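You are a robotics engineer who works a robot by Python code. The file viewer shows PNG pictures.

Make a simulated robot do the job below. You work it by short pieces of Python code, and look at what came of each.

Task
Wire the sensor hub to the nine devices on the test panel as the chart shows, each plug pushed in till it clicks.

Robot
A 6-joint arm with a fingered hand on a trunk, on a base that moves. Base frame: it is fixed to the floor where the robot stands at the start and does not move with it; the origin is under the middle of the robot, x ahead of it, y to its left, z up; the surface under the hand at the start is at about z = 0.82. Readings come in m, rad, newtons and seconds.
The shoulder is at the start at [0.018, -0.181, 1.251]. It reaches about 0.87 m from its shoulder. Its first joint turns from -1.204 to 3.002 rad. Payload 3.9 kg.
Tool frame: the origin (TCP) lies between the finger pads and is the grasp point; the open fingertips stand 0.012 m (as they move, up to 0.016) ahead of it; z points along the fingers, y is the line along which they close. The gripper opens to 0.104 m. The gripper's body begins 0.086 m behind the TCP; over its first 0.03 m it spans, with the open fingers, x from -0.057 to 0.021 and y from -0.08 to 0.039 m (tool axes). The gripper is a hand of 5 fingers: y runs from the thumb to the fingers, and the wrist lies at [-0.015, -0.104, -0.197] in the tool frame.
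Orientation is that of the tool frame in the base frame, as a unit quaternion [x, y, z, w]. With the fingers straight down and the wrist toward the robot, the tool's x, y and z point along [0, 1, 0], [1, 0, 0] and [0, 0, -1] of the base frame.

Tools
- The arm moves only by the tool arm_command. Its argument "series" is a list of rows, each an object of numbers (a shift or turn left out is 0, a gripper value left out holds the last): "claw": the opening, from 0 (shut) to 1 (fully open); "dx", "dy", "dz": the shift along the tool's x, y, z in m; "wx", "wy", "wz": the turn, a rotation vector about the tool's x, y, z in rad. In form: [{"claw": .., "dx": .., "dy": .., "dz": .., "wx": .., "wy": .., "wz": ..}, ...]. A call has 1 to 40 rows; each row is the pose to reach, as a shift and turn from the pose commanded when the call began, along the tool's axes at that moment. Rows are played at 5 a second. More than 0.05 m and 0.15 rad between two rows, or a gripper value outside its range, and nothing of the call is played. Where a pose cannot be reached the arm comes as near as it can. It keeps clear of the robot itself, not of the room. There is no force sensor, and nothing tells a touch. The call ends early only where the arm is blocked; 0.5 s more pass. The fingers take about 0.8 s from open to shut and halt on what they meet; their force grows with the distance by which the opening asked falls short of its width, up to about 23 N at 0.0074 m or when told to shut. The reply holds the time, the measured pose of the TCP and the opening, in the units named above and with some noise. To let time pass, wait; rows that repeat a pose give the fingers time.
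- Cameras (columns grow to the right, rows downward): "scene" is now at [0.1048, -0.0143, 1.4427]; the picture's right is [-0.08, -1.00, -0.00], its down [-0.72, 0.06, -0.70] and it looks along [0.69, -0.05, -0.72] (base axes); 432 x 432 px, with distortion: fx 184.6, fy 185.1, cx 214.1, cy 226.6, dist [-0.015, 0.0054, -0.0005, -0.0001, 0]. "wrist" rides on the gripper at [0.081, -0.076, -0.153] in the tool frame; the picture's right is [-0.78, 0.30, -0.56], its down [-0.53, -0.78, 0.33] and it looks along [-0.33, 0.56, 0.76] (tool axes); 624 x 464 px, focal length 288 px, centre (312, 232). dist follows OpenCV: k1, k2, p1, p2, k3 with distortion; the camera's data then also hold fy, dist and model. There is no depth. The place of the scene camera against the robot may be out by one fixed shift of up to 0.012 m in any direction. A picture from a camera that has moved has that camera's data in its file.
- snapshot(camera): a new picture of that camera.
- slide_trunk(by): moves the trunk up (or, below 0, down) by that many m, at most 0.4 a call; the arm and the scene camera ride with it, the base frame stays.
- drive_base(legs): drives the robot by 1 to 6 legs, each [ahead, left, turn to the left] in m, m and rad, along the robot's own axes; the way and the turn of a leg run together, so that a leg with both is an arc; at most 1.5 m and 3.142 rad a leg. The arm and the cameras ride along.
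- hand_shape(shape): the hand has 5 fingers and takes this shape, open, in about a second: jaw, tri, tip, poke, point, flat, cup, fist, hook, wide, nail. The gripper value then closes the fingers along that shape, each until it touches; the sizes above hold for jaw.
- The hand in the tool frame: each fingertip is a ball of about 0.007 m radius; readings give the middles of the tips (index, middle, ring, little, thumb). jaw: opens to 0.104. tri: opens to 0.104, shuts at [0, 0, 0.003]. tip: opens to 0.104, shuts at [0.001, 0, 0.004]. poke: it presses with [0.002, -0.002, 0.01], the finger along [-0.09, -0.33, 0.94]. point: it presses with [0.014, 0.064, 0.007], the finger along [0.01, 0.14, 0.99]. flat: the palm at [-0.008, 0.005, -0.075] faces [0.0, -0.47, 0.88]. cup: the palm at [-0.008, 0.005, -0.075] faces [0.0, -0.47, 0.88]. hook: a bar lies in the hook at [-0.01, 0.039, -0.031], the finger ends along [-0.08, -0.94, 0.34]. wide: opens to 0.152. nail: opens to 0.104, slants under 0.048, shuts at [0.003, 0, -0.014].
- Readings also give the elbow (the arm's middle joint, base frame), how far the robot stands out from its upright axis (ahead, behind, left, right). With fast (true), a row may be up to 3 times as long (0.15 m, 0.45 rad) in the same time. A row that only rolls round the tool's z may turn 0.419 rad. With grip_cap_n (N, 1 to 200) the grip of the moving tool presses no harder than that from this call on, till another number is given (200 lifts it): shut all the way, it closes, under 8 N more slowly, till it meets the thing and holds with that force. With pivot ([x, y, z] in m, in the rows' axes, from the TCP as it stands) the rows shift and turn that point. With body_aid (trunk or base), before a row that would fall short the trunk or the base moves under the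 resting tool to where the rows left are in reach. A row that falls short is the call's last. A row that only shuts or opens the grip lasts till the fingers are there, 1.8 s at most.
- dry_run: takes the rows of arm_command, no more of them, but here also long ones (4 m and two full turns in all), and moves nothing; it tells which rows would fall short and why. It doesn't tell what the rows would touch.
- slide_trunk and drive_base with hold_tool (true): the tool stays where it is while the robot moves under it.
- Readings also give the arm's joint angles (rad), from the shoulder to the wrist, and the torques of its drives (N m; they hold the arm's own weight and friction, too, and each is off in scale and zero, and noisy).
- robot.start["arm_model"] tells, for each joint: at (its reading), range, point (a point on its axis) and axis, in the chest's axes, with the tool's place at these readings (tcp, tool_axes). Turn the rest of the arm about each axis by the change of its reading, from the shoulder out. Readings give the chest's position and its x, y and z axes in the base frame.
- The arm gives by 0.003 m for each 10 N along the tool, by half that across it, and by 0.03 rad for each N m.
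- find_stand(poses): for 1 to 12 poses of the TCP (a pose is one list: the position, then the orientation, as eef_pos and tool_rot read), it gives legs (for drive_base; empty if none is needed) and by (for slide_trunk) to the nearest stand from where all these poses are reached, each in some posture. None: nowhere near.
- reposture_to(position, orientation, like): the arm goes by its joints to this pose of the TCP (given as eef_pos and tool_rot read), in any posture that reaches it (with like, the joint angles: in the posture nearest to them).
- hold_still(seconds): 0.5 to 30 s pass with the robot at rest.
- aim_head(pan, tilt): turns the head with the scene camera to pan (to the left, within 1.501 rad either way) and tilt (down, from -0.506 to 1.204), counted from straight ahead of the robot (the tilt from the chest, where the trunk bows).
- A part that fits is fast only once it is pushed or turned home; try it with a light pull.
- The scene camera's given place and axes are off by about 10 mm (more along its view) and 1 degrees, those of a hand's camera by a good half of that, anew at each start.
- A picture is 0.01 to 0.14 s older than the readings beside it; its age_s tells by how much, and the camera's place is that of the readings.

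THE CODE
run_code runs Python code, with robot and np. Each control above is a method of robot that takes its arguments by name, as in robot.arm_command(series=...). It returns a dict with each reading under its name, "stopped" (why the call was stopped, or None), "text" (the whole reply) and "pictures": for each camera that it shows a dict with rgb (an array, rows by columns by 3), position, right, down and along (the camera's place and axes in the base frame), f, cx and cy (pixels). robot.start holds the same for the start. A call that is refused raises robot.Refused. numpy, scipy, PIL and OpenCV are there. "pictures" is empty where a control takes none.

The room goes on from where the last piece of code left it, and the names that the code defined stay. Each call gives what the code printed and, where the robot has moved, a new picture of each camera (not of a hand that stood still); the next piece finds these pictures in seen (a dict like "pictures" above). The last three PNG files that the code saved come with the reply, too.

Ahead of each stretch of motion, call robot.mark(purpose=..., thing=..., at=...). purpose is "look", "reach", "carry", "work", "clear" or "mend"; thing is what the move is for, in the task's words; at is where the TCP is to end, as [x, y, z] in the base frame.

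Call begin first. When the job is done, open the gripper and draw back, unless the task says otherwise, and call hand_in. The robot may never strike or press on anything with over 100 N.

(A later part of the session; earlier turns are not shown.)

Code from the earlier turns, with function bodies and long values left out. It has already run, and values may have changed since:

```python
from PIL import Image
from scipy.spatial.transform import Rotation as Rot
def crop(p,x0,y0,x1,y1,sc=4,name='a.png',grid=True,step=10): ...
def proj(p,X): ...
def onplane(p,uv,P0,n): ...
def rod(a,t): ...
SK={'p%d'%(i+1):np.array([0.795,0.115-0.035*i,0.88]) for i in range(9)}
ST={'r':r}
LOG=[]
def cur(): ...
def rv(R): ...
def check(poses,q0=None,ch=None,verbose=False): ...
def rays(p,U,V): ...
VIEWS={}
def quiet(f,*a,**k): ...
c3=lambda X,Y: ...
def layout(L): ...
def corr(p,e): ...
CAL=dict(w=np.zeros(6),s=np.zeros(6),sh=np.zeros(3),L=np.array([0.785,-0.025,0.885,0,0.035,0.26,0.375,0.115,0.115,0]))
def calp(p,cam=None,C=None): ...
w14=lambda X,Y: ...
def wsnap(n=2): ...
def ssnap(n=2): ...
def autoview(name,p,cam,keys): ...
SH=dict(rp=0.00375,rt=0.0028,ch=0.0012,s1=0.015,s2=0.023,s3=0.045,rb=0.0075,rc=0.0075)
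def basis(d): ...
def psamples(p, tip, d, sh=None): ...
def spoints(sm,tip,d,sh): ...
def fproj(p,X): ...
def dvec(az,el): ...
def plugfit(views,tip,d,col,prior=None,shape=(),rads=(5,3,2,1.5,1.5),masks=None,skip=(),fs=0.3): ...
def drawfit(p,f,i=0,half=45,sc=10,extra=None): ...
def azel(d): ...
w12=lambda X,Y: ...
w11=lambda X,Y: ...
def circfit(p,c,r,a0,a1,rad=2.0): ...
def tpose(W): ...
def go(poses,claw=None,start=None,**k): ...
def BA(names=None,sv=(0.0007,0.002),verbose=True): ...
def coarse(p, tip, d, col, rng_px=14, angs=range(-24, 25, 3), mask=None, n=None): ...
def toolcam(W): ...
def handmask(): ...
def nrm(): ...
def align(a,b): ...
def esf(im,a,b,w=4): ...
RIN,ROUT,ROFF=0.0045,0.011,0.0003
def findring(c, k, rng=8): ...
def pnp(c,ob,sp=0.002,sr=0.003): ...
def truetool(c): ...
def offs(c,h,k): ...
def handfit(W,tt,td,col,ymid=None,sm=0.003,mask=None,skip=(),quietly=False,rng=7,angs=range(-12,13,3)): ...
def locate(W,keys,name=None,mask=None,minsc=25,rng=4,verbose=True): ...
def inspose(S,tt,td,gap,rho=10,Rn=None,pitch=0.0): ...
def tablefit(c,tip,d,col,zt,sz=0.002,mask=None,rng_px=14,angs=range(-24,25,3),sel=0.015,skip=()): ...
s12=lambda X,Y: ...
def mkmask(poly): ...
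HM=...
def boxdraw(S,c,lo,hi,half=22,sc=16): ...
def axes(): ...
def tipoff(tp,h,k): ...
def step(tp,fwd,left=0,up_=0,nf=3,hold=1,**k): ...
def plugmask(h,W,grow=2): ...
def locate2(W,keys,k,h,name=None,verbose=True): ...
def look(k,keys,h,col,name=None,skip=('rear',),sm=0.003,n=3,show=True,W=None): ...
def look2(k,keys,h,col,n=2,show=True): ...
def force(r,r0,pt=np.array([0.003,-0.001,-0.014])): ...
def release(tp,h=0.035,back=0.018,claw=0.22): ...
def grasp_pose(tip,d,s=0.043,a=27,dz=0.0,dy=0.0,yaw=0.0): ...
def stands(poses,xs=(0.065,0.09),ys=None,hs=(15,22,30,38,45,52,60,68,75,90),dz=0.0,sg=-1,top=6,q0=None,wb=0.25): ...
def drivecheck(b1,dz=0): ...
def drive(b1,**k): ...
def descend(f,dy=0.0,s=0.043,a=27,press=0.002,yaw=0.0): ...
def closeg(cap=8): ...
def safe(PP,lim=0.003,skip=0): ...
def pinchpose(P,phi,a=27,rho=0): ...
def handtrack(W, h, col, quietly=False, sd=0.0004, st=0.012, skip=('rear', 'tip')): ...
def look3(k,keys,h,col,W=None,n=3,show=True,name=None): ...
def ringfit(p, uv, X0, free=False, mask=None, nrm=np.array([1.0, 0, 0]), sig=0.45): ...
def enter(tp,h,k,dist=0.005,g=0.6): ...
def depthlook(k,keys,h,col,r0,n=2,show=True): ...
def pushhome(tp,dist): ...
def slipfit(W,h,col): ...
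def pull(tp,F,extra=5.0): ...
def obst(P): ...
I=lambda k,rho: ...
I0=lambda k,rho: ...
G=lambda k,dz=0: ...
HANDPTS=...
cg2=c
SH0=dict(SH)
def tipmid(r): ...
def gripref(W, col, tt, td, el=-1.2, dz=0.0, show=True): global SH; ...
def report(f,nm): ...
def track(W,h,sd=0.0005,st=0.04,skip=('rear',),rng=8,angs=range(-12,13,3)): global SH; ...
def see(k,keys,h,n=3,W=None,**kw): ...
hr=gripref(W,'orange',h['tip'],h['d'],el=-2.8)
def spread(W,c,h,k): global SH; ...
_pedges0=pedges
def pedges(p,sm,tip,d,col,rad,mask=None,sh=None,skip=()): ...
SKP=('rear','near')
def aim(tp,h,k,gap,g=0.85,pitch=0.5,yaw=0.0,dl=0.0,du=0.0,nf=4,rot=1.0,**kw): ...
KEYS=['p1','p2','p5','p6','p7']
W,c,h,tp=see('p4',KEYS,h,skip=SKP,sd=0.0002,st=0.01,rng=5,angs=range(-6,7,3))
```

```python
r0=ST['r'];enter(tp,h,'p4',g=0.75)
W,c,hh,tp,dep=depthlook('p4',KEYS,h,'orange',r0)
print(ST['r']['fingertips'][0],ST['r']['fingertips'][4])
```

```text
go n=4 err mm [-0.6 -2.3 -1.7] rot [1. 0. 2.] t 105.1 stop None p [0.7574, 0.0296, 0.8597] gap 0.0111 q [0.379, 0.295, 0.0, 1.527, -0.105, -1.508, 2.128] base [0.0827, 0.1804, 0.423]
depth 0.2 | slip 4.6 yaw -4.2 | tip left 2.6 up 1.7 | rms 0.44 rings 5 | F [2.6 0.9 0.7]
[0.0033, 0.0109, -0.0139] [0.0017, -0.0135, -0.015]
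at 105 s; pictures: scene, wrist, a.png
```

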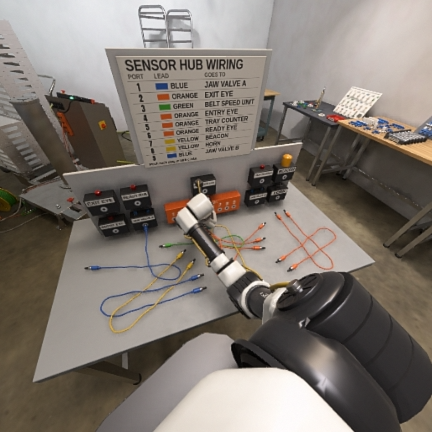

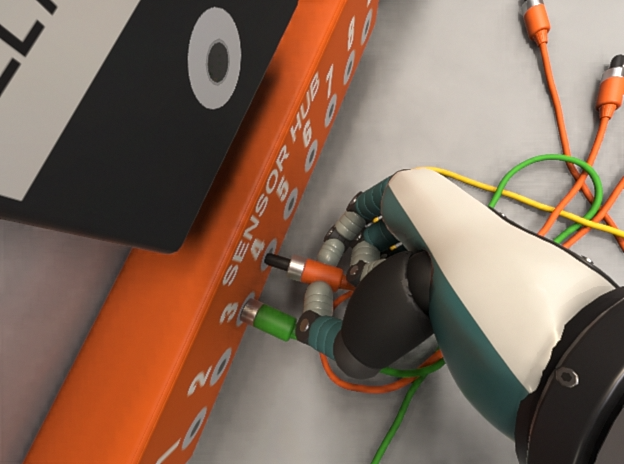

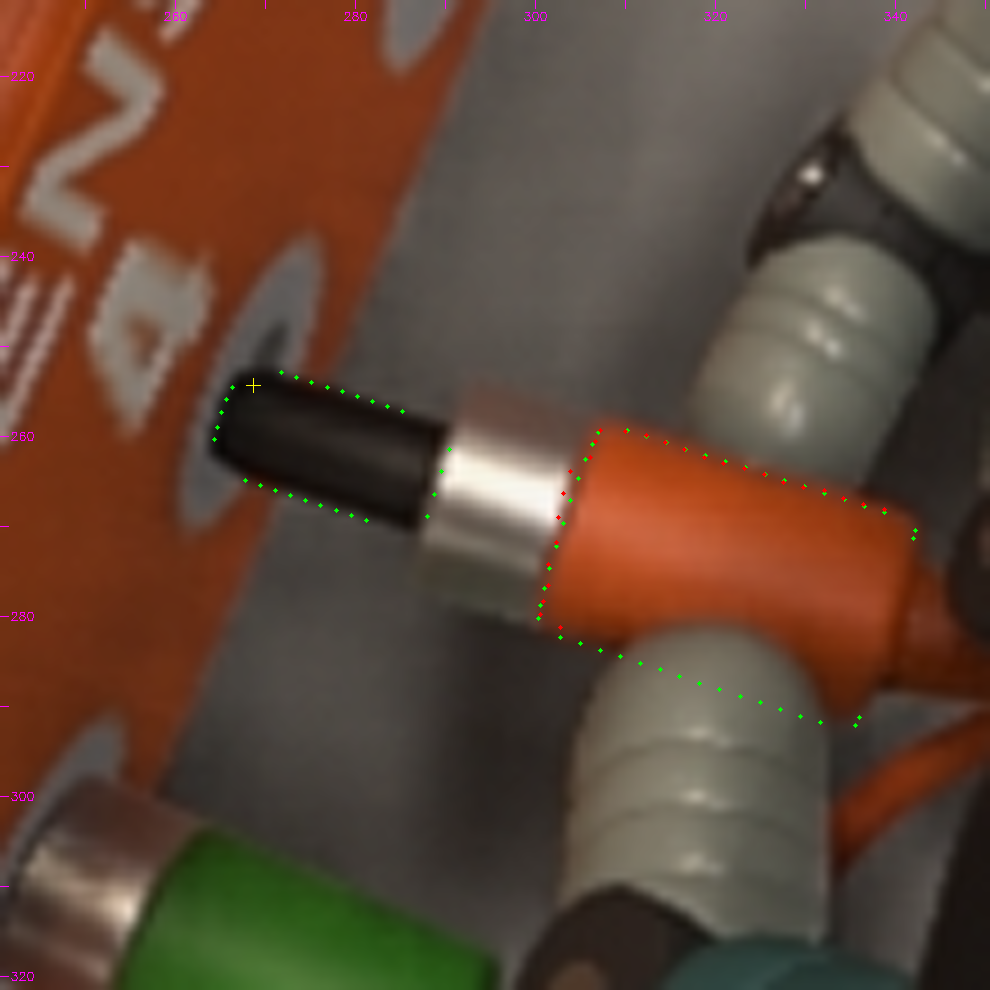

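```python
for r in LOG[-4:]: print(r['time_s'],r['finger_gap'],r['fingertips'][0],r['fingertips'][4])
Wt=W;ct_=c
hs=dict(hh,sh=hr['sh'],fm=tipmid(W['rd']),col='orange')
for nm,sh,sd,st in[('held',hr['sh'],0.0003,0.02),('ref',hr['sh'],0.0005,0.1),('SH0',SH0,0.0005,0.1),('SH0 free',SH0,0.01,0.1)]:
    g=track(W,dict(hs,sh=sh),skip=('near',),sd=sd,st=st,rng=2,angs=range(-2,3,2));offs(c,g,'p4')
print(RIN,ROUT,ROFF)
Image.fromarray(drawfit(g['cW'],g,0,55,9,extra=[proj(c,SK['p4'])])).save('a.png');crop(W,250,232,300,282,18,'b.png')
```

```text
98.2 0.0111 [0.0045, 0.0117, -0.0144] [0.0032, -0.0139, -0.0156]
102.3 0.0111 [0.0028, 0.0119, -0.0144] [0.0013, -0.014, -0.0147]
103.7 0.0111 [0.0028, 0.0119, -0.0144] [0.0013, -0.014, -0.0147]
105.1 0.0111 [0.0033, 0.0109, -0.0139] [0.0017, -0.0135, -0.015]
track tip [33.  -2.   6.9] s 37.1 axis-tips [-2.  -0.2  3.6] yaw -0.8 tilt 28.7 n 52 rms 0.27 sd [0.13 0.15 0.27]
tip vs p4: gap -0.2 left 2.6 up 3.7 | axis yaw 4.0 pitch 4.3
track tip [33.1 -2.1  6.8] s 37.0 axis-tips [-2.  -0.2  3.7] yaw -0.9 tilt 28.3 n 52 rms 0.27 sd [0.14 0.18 0.33]
tip vs p4: gap -0.2 left 2.6 up 3.8 | axis yaw 4.0 pitch 4.7
track tip [33.3 -2.4  6.3] s 36.9 axis-tips [-1.8 -0.4  3.5] yaw -1.1 tilt 27.9 n 52 rms 0.27 sd [0.14 0.18 0.34]
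tip vs p4: gap -0.0 left 2.6 up 4.4 | axis yaw 4.0 pitch 5.1
track tip [33.5 -2.8  5.4] s 36.7 axis-tips [-1.1 -1.2  2. ] yaw -0.5 tilt 29.1 n 52 rms 0.27 sd [0.19 0.32 0.66]
tip vs p4: gap 0.3 left 2.6 up 5.3 | axis yaw 3.9 pitch 3.8
0.0045 0.011 0.0003
at 105 s; pictures: a.png, b.png
```

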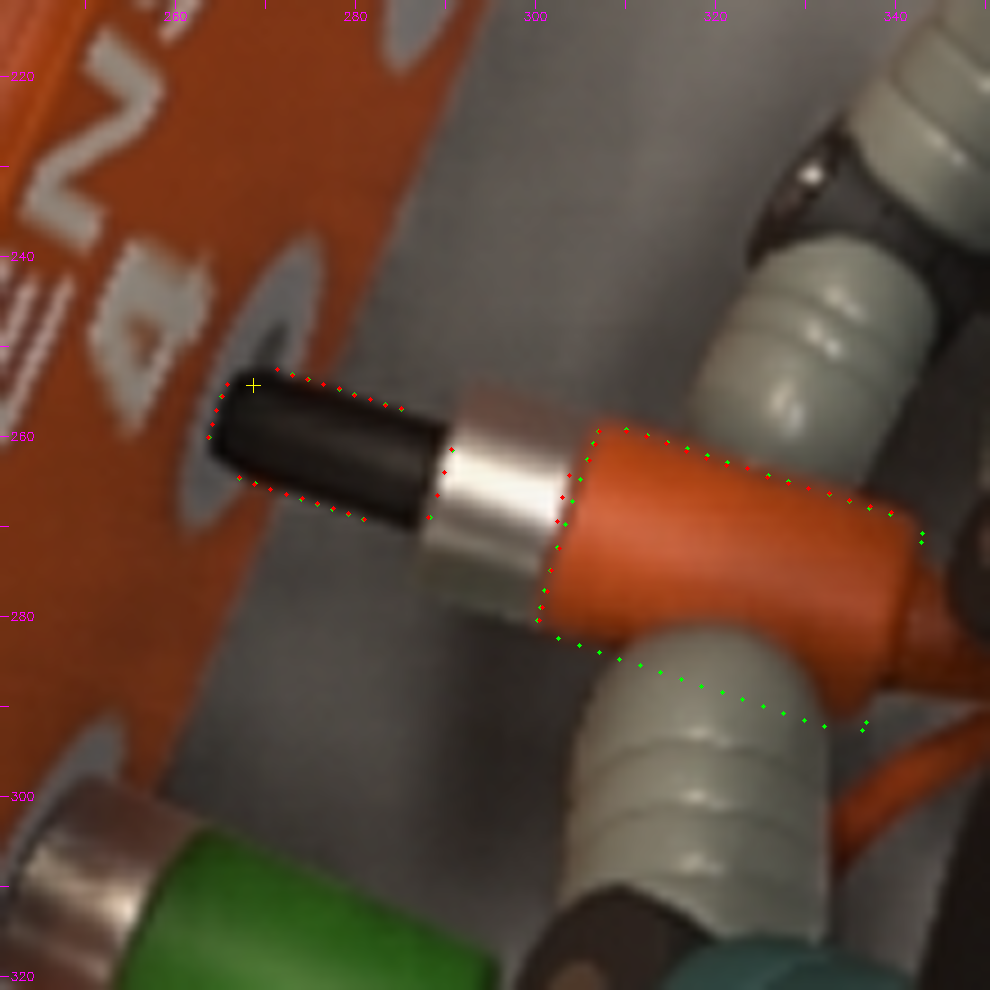

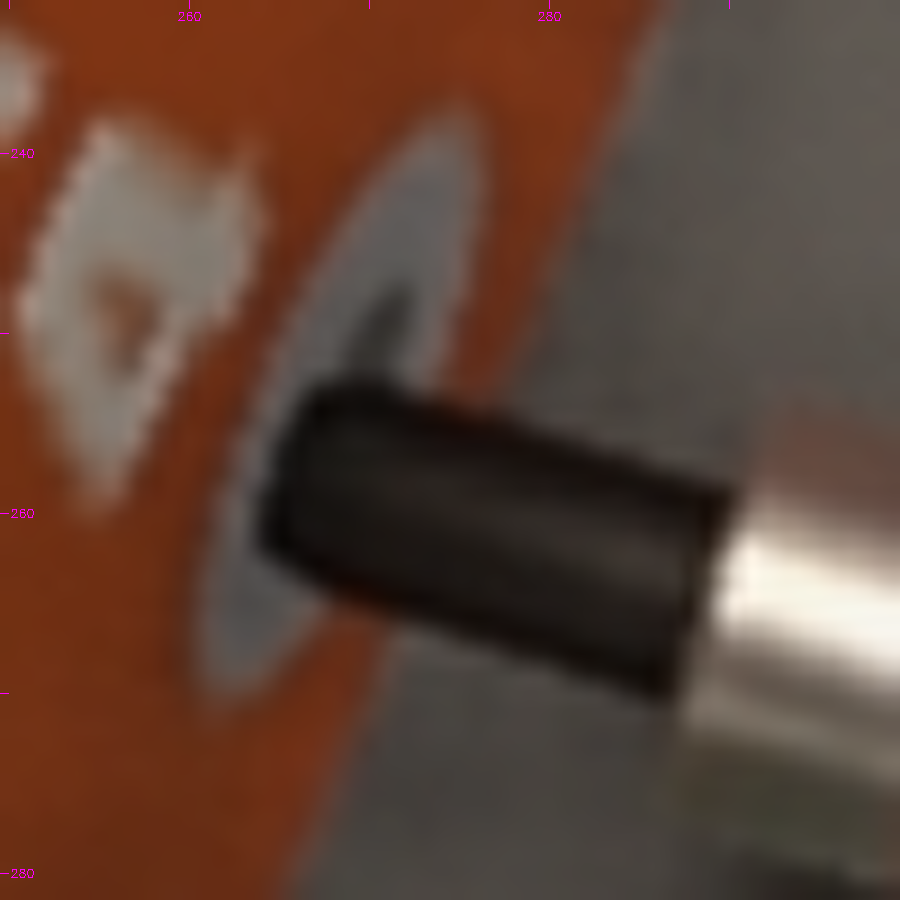

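```python
h=track(Wt,dict(hs,sh=SH0),skip=('near',),sd=0.0005,st=0.1,rng=2,angs=range(-2,3,2));tp=offs(c,h,'p4')
robot.mark(purpose='mend',thing='orange plug at hub port 4',at=(tp[0]-0.005*nrm()).tolist())
n,e1,up=axes();p0,R0=tp;tip0=p0+R0@h['tip'];o=tipoff(tp,h,'p4');w=rv(align(R0@h['d'],dvec(CAL['L'][3],np.radians(1.0))));s=-0.8*o[1]*e1-0.9*o[2]*up;PP=[]
for a,b in[(0,0.003),(0.4,0.005),(0.8,0.0055),(1,0.0055),(1,0.0055)]:
    R=Rot.from_rotvec(w*a).as_matrix()@R0;PP.append((tip0+a*s-b*n-R@h['tip'],R))
print(check(PP));go(PP,claw=0.0,start=tp,grip_cap_n=16);print(ST['r']['fingertips'][0],ST['r']['fingertips'][4])
W,c,h2,tp=see('p4',KEYS,h,skip=('near',),sd=0.0007,st=0.06)
```

```text
track tip [33.3 -2.4  6.3] s 36.9 axis-tips [-1.8 -0.4  3.5] yaw -1.1 tilt 27.9 n 52 rms 0.27 sd [0.14 0.18 0.34]
tip vs p4: gap -0.0 left 2.6 up 4.4 | axis yaw 4.0 pitch 5.1
{'ok': True, 'marg': np.float64(0.42), 'step': np.float64(0.04), 'arm': np.float64(0.085), 'hand': np.float64(0.029), 'q': array([ 0.42,  0.3 ,  0.  ,  1.48, -0.1 , -1.59,  2.16])}
go n=5 err mm [-0.5 -2.7 -2. ] rot [ 8.  0. -0.] t 106.7 stop None p [0.751, 0.0294, 0.8587] gap 0.0073 q [0.422, 0.276, 0.0, 1.491, -0.124, -1.606, 2.162] base [0.0828, 0.1804, 0.423]
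[0.0036, 0.0109, -0.0133] [0.0021, -0.0131, -0.0146]
track tip [34.1 -4.1  6. ] s 37.0 axis-tips [-1.7 -1.6  3.3] yaw -2.2 tilt 26.8 n 52 rms 0.26 sd [0.16 0.2  0.39]
rings {'p1': 0.09, 'p2': 0.23, 'p5': 0.02, 'p6': 0.05, 'p7': 0.08, 'p4': 0.1} e [-0.1 -0.1  0.4  1.4  0.6  0.9] sd z 0.1
tip vs p4: gap 4.3 left 1.7 up 1.1 | axis yaw 0.4 pitch 2.5
at 107 s; pictures: scene, wrist, a.png
```

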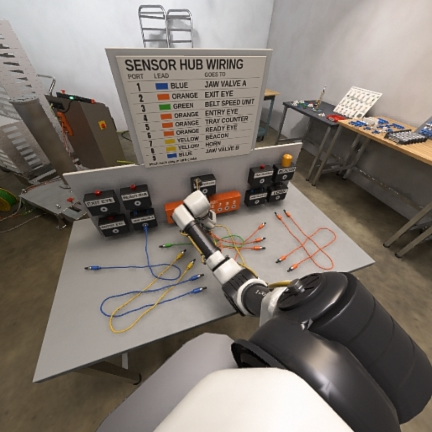

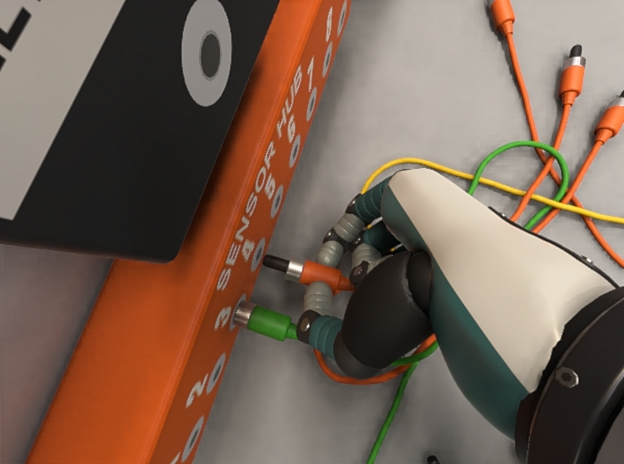

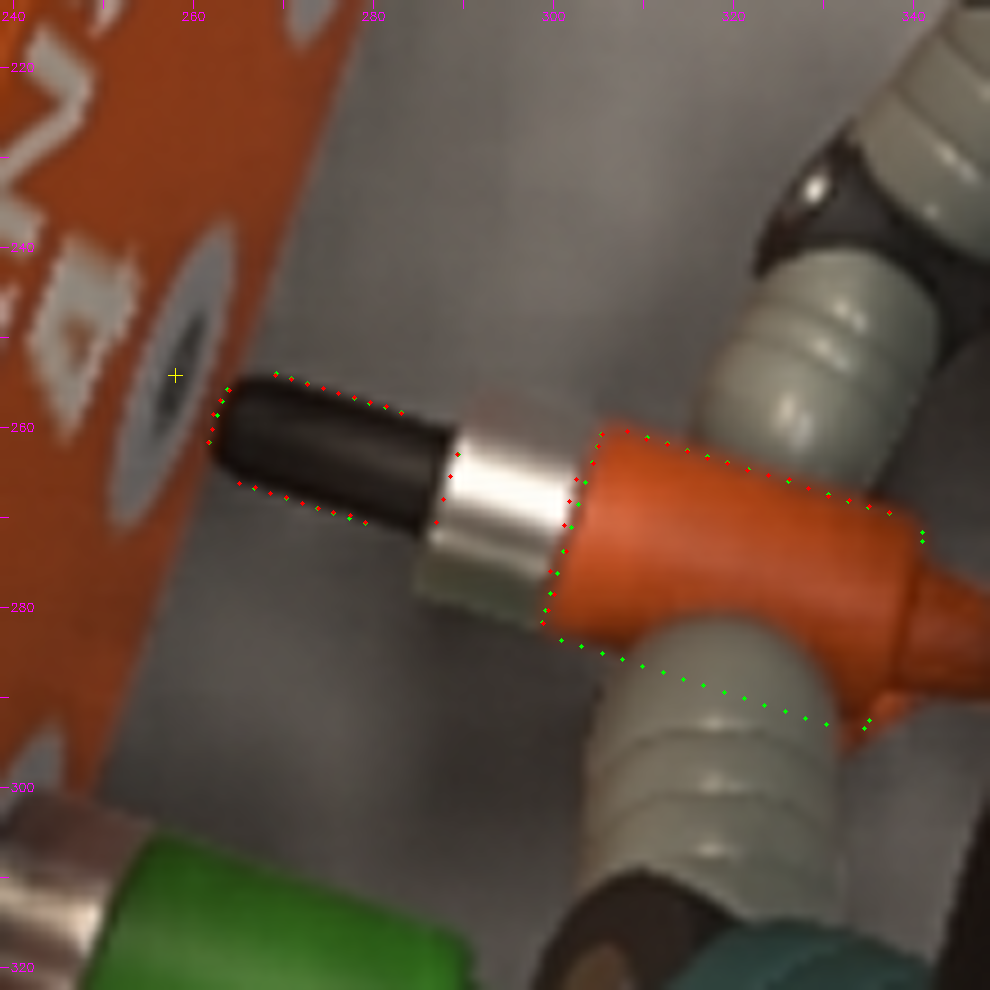

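```python
h=h2
print('cam',c['position'],'face dist',(SK['p4']-c['position'])@nrm())
for D in(0.0,0.02,0.025,0.028):
    p=tp[0]+D*nrm();print(D,[round(float(obst(p+tp[1]@np.array(x))[0]-r_),3) for x,r_ in HANDPTS])
S=ssnap(4);Sc=calp(S);crop(S,170,165,230,225,16,'a.png');print(proj(Sc,c['position']),np.linalg.norm(c['position']-Sc['position']))
for uv in[(189,175.3),(212,173.8)]: print(onplane(Sc,uv,SK['belt'],nrm()))
Wb=VIEWS['W41']['p'];Image.fromarray(cg2['rgb']).save('b.png')
```

```text
cam [0.749  0.03   1.0446] face dist 0.03916353057918215
0.0 [0.028, 0.077, 0.056, 0.035, 0.034, 0.046, 0.045, 0.05]
0.02 [0.011, 0.057, 0.036, 0.022, 0.034, 0.026, 0.029, 0.03]
0.025 [0.007, 0.052, 0.031, 0.017, 0.034, 0.021, 0.024, 0.025]
0.028 [0.005, 0.049, 0.028, 0.014, 0.034, 0.018, 0.021, 0.022]
[196.4509 185.8733] 0.7152431610589728
[0.7879 0.0481 1.0696]
[ 0.7893 -0.0436  1.0605]
at 108 s; pictures: a.png, b.png
```

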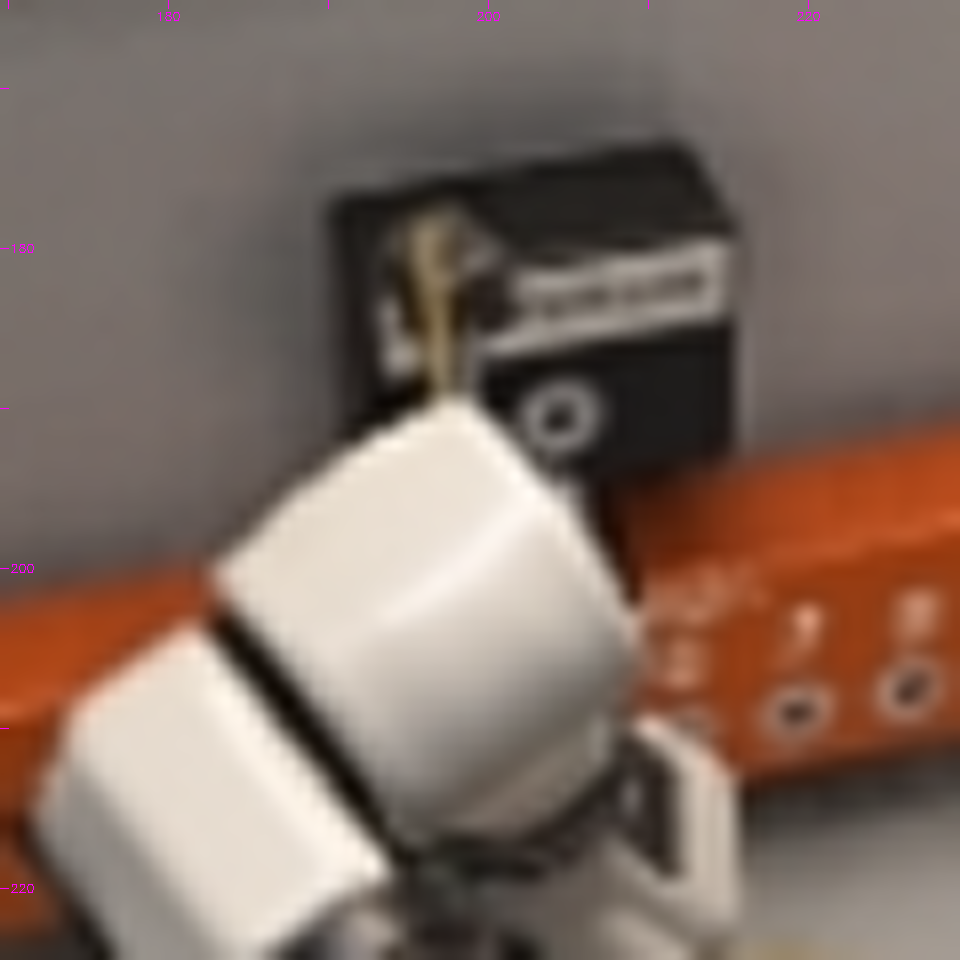

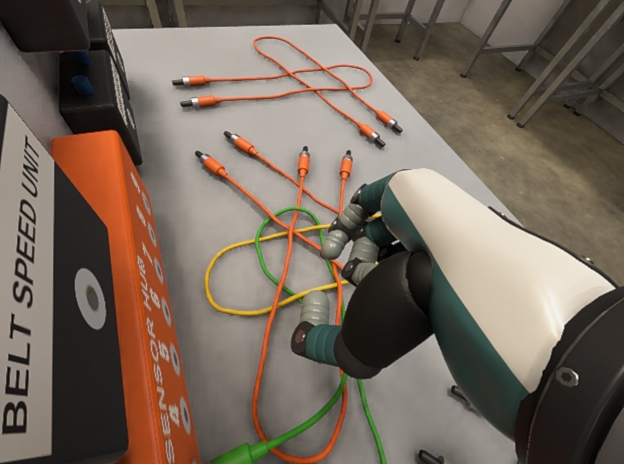

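```python
robot.mark(purpose='work',thing='orange plug into hub port 4',at=(tp[0]+0.02*nrm()).tolist())
aim(tp,h,'p4',0.002,g=0.9,du=-0.0012,rot=0,nf=2)
W,c,h,tp=see('p4',KEYS,h,skip=('near',),sd=0.0001,st=0.003,rng=4,angs=range(-3,4,3))
```

```text
min hand clear 0.025
go n=3 err mm [ 0.3 -4.1 -0.9] rot [0. 1. 0.] t 108.4 stop None p [0.7531, 0.0292, 0.8548] gap 0.0073 q [0.424, 0.276, 0.0, 1.477, -0.124, -1.593, 2.162] base [0.0828, 0.1804, 0.423]
track tip [33.6 -6.6  5.5] s 37.2 axis-tips [-1.8 -1.6  3.2] yaw -5.8 tilt 26.7 n 51 rms 0.33 sd [0.08 0.1  0.14]
rings {'p1': 0.09, 'p2': 0.2, 'p5': 0.09, 'p6': 0.02, 'p7': 0.07, 'p4': 0.06} e [ 1.5 -0.4  0.6  1.1  1.   0.7] sd z 0.1
tip vs p4: gap 3.1 left 3.0 up -0.1 | axis yaw 3.6 pitch 4.0
at 109 s; pictures: scene, wrist, a.png
```

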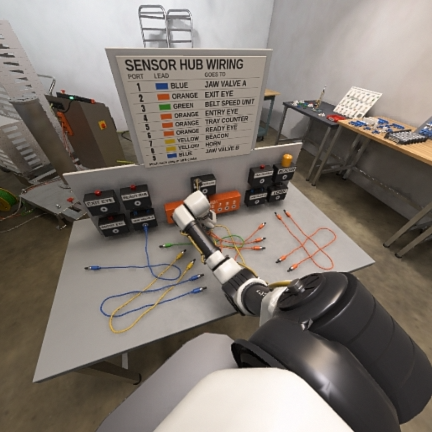

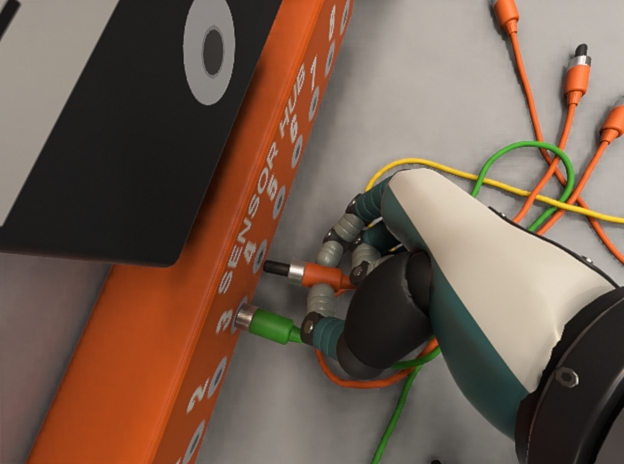

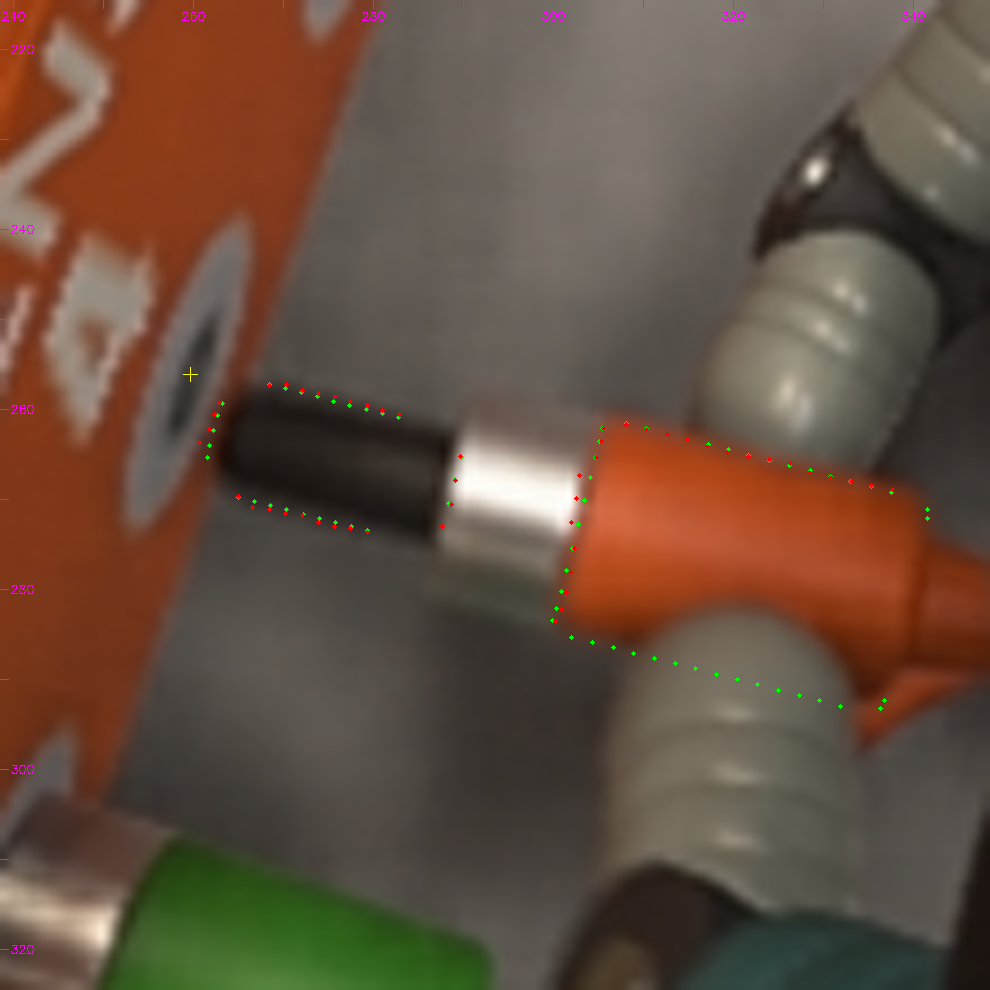

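```python
print(ST['r']['fingertips'],force(ST['r'],r0))
for x in W['all']:
    g=track(dict(x,rd=W['rd']),h,skip=('near',),sd=0.0001,st=0.003,rng=4,angs=range(-6,7,3))
print(W['r']['text'][:600])
ims=[]
for i in range(4):
    X=wsnap(1);g=track(X,h,skip=('near',),sd=0.0001,st=0.003,rng=4,angs=range(-6,7,3));print(X['r'].get('time_s'),X['r'].get('fingertips'));ims.append(crop(X,225,220,375,360,4,None))
Image.fromarray(np.vstack([np.hstack([crop(x,225,220,375,360,4,None) for x in W['all'][::2]]),np.hstack(ims[::3])])).save('a.png')
```

```text
[[0.0036, 0.0109, -0.0133], [-0.008, -0.0021, -0.0594], [-0.0249, -0.0039, -0.0644], [-0.0371, -0.0049, -0.07], [0.001, -0.0135, -0.0153]] (array([-1.4,  0.6,  1.3]), array([-0.12,  0.12,  0.02, -0.  ,  0.01, -0.02]))
track tip [33.8 -5.7  5.6] s 37.3 axis-tips [-1.8 -1.5  3.2] yaw -4.4 tilt 26.6 n 52 rms 0.24 sd [0.07 0.08 0.13]
track tip [33.6 -6.7  5.5] s 37.2 axis-tips [-1.8 -1.6  3.2] yaw -5.9 tilt 26.6 n 51 rms 0.31 sd [0.08 0.09 0.14]
track tip [33.1 -7.6  5.4] s 36.9 axis-tips [-1.8 -1.6  3.2] yaw -7.3 tilt 26.7 n 51 rms 0.32 sd [0.08 0.09 0.14]
taken
track tip [32.9 -8.3  5.3] s 36.8 axis-tips [-1.9 -1.6  3.2] yaw -8.4 tilt 26.7 n 50 rms 0.32 sd [0.09 0.09 0.14]
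None None
track tip [32.9 -8.3  5.3] s 36.8 axis-tips [-1.9 -1.6  3.2] yaw -8.4 tilt 26.7 n 50 rms 0.34 sd [0.09 0.09 0.14]
None None
track tip [32.9 -8.3  5.3] s 36.8 axis-tips [-1.9 -1.6  3.2] yaw -8.4 tilt 26.7 n 50 rms 0.34 sd [0.09 0.09 0.14]
None None
track tip [32.9 -8.3  5.3] s 36.8 axis-tips [-1.9 -1.6  3.2] yaw -8.4 tilt 26.7 n 50 rms 0.34 sd [0.09 0.09 0.14]
None None
at 113 s; pictures: a.png
```

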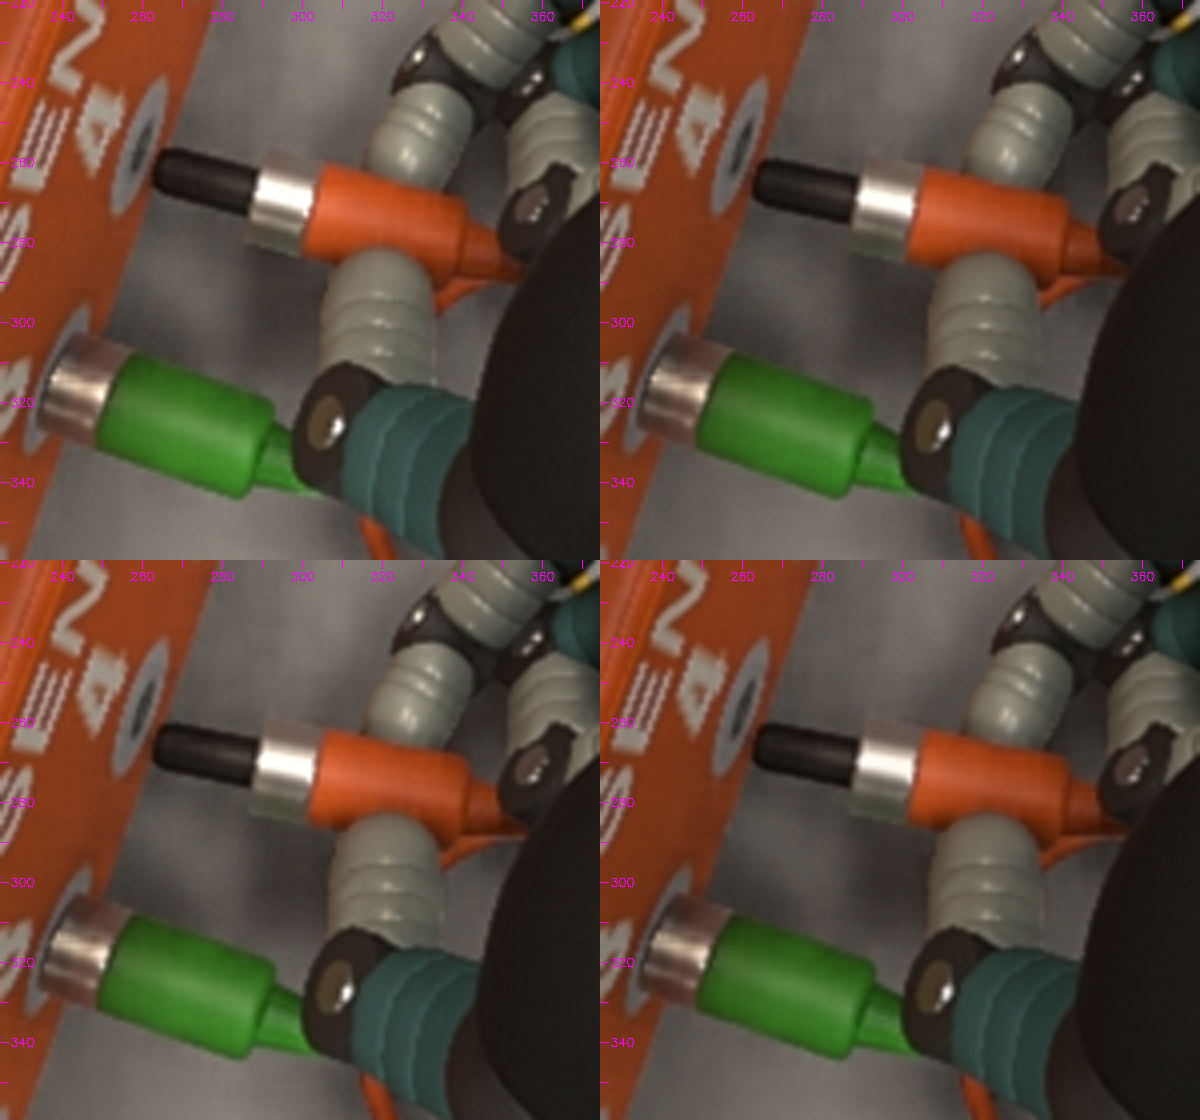

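```python
def aim(tp,h,k,gap,g=0.85,pitch=0.5,yaw=0.0,dl=0.0,du=0.0,nf=4,rot=1.0,roll=0.0,**kw):
    n,e1,up=axes();p0,R0=tp;tip0=p0+R0@h['tip'];o=tipoff(tp,h,k)
    w=rv(align(R0@h['d'],dvec(CAL['L'][3]+np.radians(yaw),np.radians(pitch))))*rot+np.radians(roll)*n;s=(dl-g*o[1])*e1+(du-g*o[2])*up;PP=[]
    for i in range(nf):
        a=min(1,(i+1)/max(1,nf-1));R=Rot.from_rotvec(w*a).as_matrix()@R0;PP.append((tip0+a*s+(o[0]-gap)*n*(i+1)/nf-R@h['tip'],R))
    print('min hand clear',check(PP)['hand'],'seated',check([(PP[-1][0]+(gap+0.02)*n,PP[-1][1])])['hand'])
    r=go(PP+[PP[-1]],start=tp,**kw);print('  tips',r['fingertips'][0],r['fingertips'][4]);return r
W,c,h,tp=see('p4',KEYS,h,skip=('near',),sd=0.0005,st=0.04)
aim(tp,h,'p4',0.0025,g=1.0,du=-0.0008,pitch=1.0,roll=3,nf=3)
W,c,h,tp=see('p4',KEYS,h,skip=('near',),sd=0.0002,st=0.01,n=2)
```

```text
track tip [32.1 -7.5  6.6] s 36.7 axis-tips [-2.1 -1.4  3.4] yaw -7.5 tilt 28.8 n 51 rms 0.23 sd [0.16 0.18 0.35]
rings {'p1': 0.07, 'p2': 0.18, 'p5': 0.05, 'p6': 0.07, 'p7': 0.03, 'p4': 0.13} e [ 1.5 -0.4  0.6  1.3  1.1  0.7] sd z 0.1
tip vs p4: gap 3.6 left 4.4 up -1.3 | axis yaw 6.0 pitch 2.8
min hand clear 0.02 seated 0.002
go n=4 err mm [ 1.6 -3.8 -3.1] rot [-2.  1.  0.] t 119.7 stop None p [0.7524, 0.0289, 0.8583] gap 0.0072 q [0.457, 0.279, 0.0, 1.456, -0.087, -1.653, 2.26] base [0.0827, 0.1804, 0.423]
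  tips [0.0036, 0.0109, -0.0133] [-0.0004, -0.0127, -0.0152]
track tip [32.2 -7.8  6.6] s 37.5 axis-tips [-2.  -1.8  3.3] yaw -7.8 tilt 28.3 n 51 rms 0.30 sd [0.17 0.17 0.29]
rings {'p1': 0.02, 'p2': 0.03, 'p5': 0.04, 'p6': 0.03, 'p7': 0.04, 'p4': 0.02} e [ 0.4 -0.9  1.3  2.6  0.8  1.4] sd z 0.1
tip vs p4: gap 3.1 left 0.4 up 0.3 | axis yaw 0.0 pitch 1.8
at 120 s; pictures: scene, wrist, a.png
```

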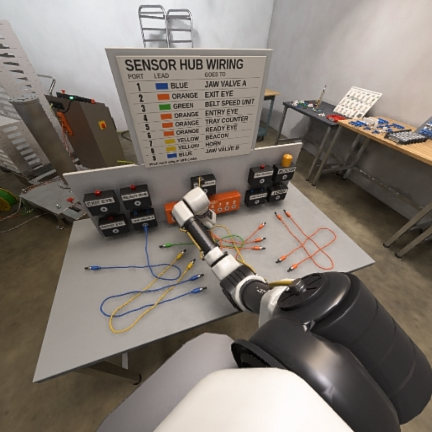

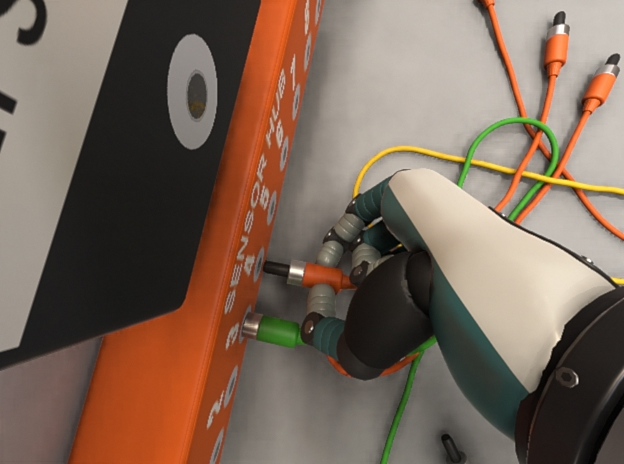

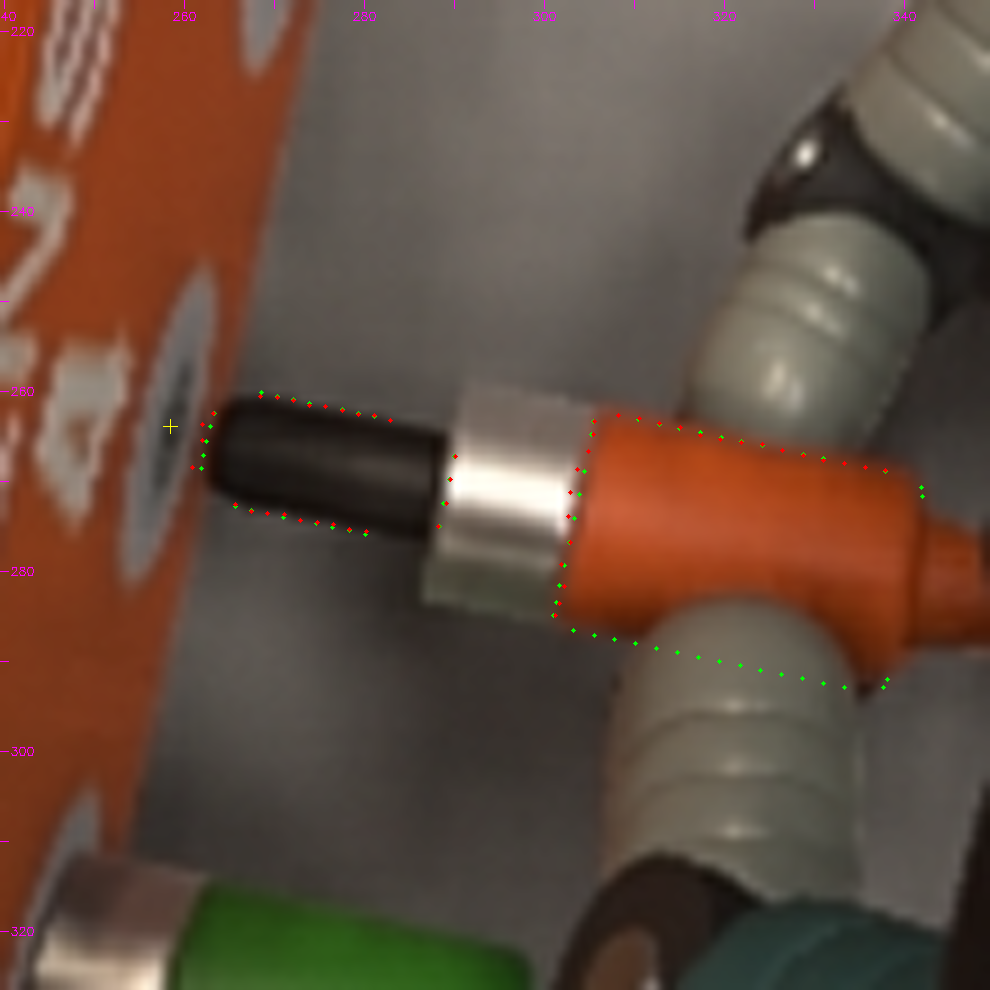

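```python
def sweep(tp,h,k,g=0.8,amp=0.0017,dep=0.0045):
    n,e1,up=axes();p0,R0=tp;o=tipoff(tp,h,k);b=p0+o[0]*n-g*o[1]*e1-o[2]*up
    L=[(-0.001,-1),(0.0008,-1),(0.0014,-0.5),(0.0019,0.1),(0.0024,0.7),(0.003,1),(dep,0.2)]
    r=go([(b+x*n+u*amp*up,R0) for x,u in L],start=tp);print('  tips',r['fingertips'][0],r['fingertips'][4]);return r
r0=ST['r'];sweep(tp,h,'p4')
W,c,hh,tp,dep=depthlook('p4',KEYS,h,'orange',r0)
```

```text
go n=7 err mm [ 0.2 -3.5 -1.3] rot [-1.  3. -0.] t 124.1 stop None p [0.7606, 0.0286, 0.8573] gap 0.0072 q [0.48, 0.283, 0.0, 1.414, -0.086, -1.634, 2.255] base [0.0827, 0.1804, 0.423]
  tips [0.0036, 0.0109, -0.0133] [-0.0008, -0.0129, -0.0144]
depth 3.9 | slip 0.5 yaw -0.3 | tip left -0.6 up -0.4 | rms 0.35 rings 3 | F [0.6 1.  2.1]
at 124 s; pictures: scene, wrist, a.png
```

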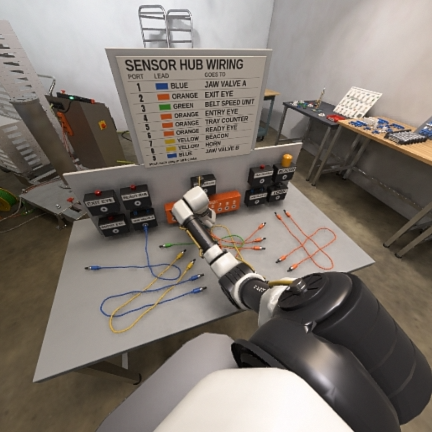

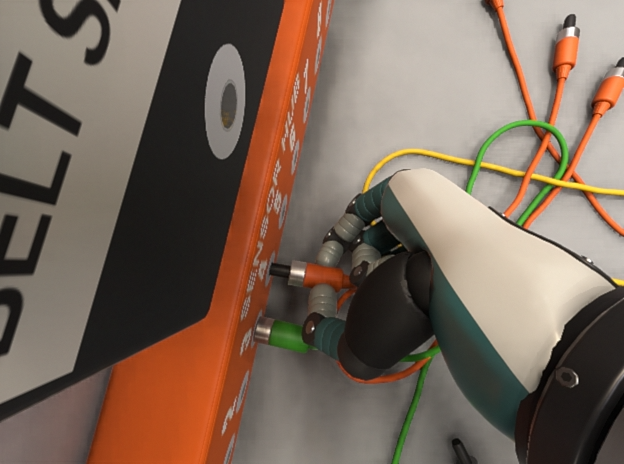

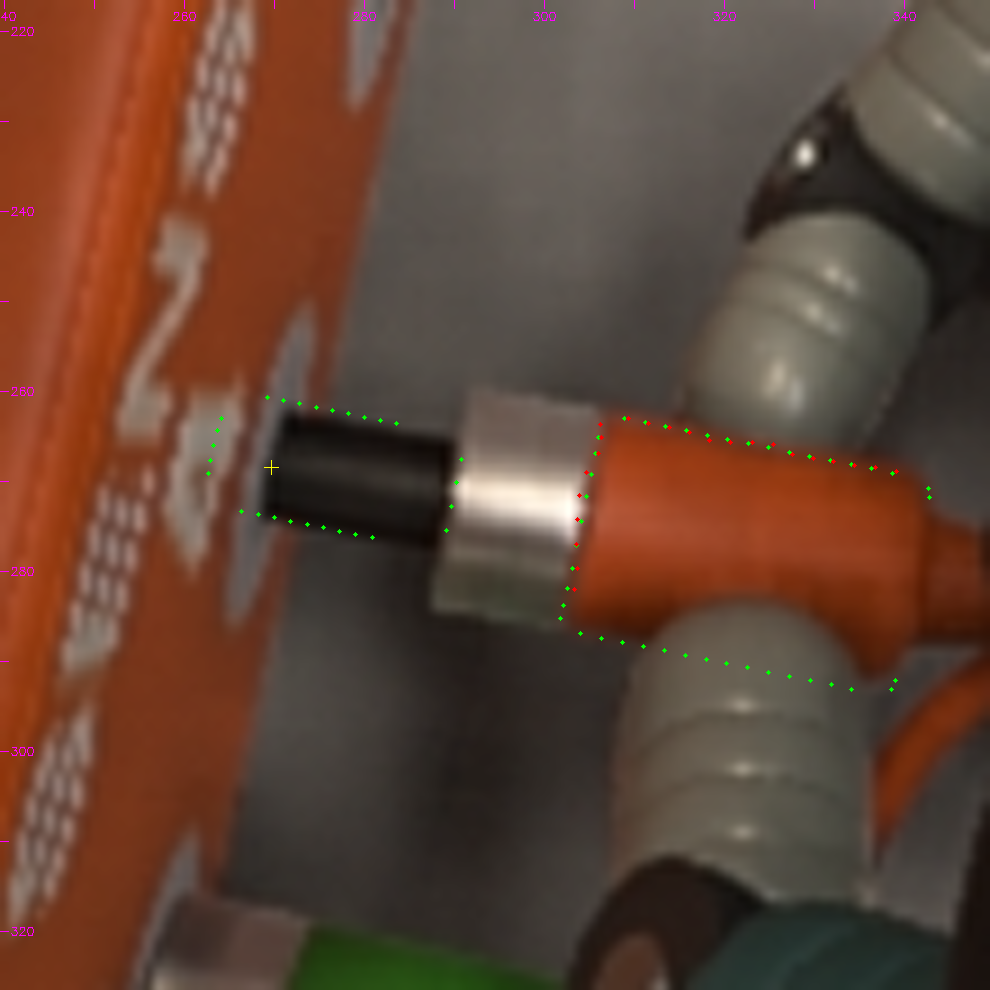

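```python
def pushhome(tp,dist,left=0.0015,back=0.0,h=None,cap=23,upl=0.0):
    n,e1,up=axes();p0,R0=tp;xs=[0.002,0.004]+list(np.linspace(0.004,dist,int(np.ceil((dist-0.004)/0.003))+1)[1:])+[dist];pv=tipmid(ST['r'])+[-0.002,0,0.003];PP=[]
    for i,x in enumerate(xs):
        R=R0@rod(np.array([0,1.,0]),np.radians(back)*min(1,(i+1)/3));a=np.clip((x-0.006)/(dist-0.009),0,1)
        PP.append((p0+R0@pv-R@pv+x*n+a*(left*e1+upl*up),R))
    print('clear at seat',check([(PP[-1][0]-(dist-0.016)*n,PP[-1][1])])['hand'])
    r=go(PP,claw=0.0,start=tp,grip_cap_n=cap);print('  tips',r['fingertips'][0],r['fingertips'][4]);return r
pushhome(tp,0.0225,left=0.0015,back=4.5)
h['d']=rod(np.array([0,1.,0]),np.radians(-4.5))@h['d'];h['tip']=h['mid']+0.038*h['d']
W,c,hh,tp,dep=depthlook('p4',KEYS,h,'orange',r0)
```

```text
clear at seat 0.012
go n=10 err mm [ 5.1 -1.6 -2. ] rot [ 3.  4. -5.] t 128.0 stop None p [0.7788, 0.0274, 0.8577] gap 0.0061 q [0.508, 0.267, 0.0, 1.346, -0.138, -1.55, 2.302] base [0.0827, 0.1804, 0.423]
  tips [0.0039, 0.0089, -0.0146] [-0.0031, -0.0126, -0.0162]
depth 16.4 | slip 3.9 yaw 0.7 | tip left -0.6 up -0.2 | rms 0.39 rings 1 | F [16.6  0.2  0.9]
at 128 s; pictures: scene, wrist, a.png
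```

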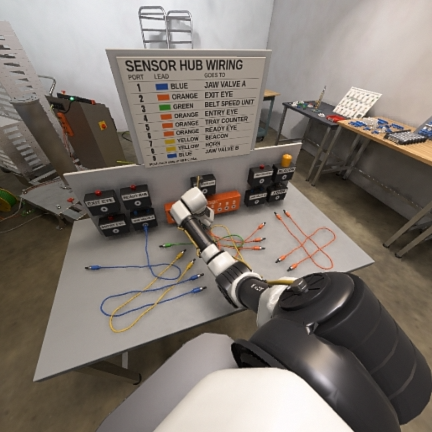

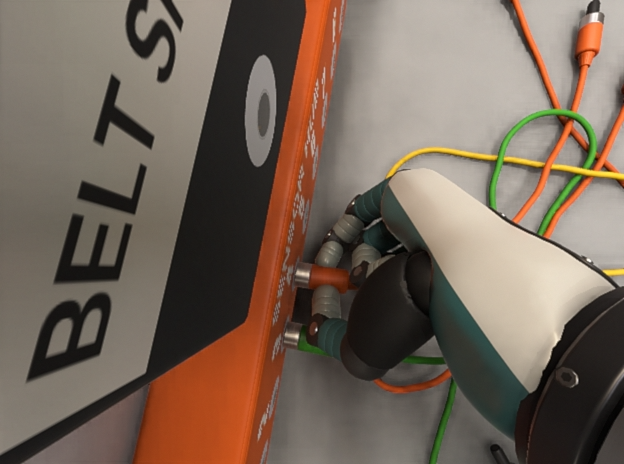

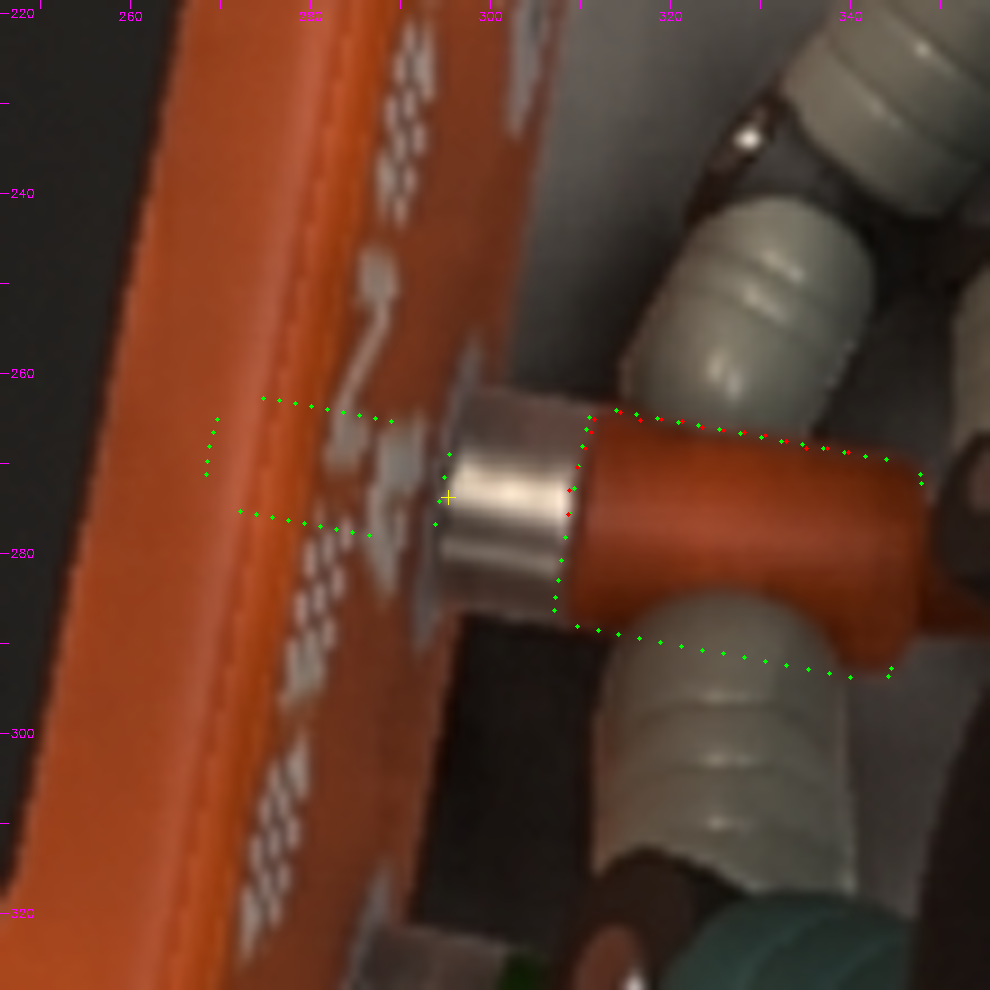

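```python
pull(tp,force(ST['r'],r0)[0])
W,c,hh,tp,dep=depthlook('p4',KEYS,h,'orange',r0)
```

```text
go n=3 err mm [-9.3 -4.9 -1.1] rot [-5. -3.  4.] t 129.0 stop None p [0.7741, 0.0294, 0.8576] gap 0.0056 q [0.483, 0.267, 0.0, 1.389, -0.136, -1.562, 2.304] base [0.083, 0.1804, 0.423]
depth 16.1 | slip 1.5 yaw 1.4 | tip left 0.2 up 0.3 | rms 0.21 rings 1 | F [-6.4  1.4  1.8]
at 129 s; pictures: scene, wrist, a.png
```

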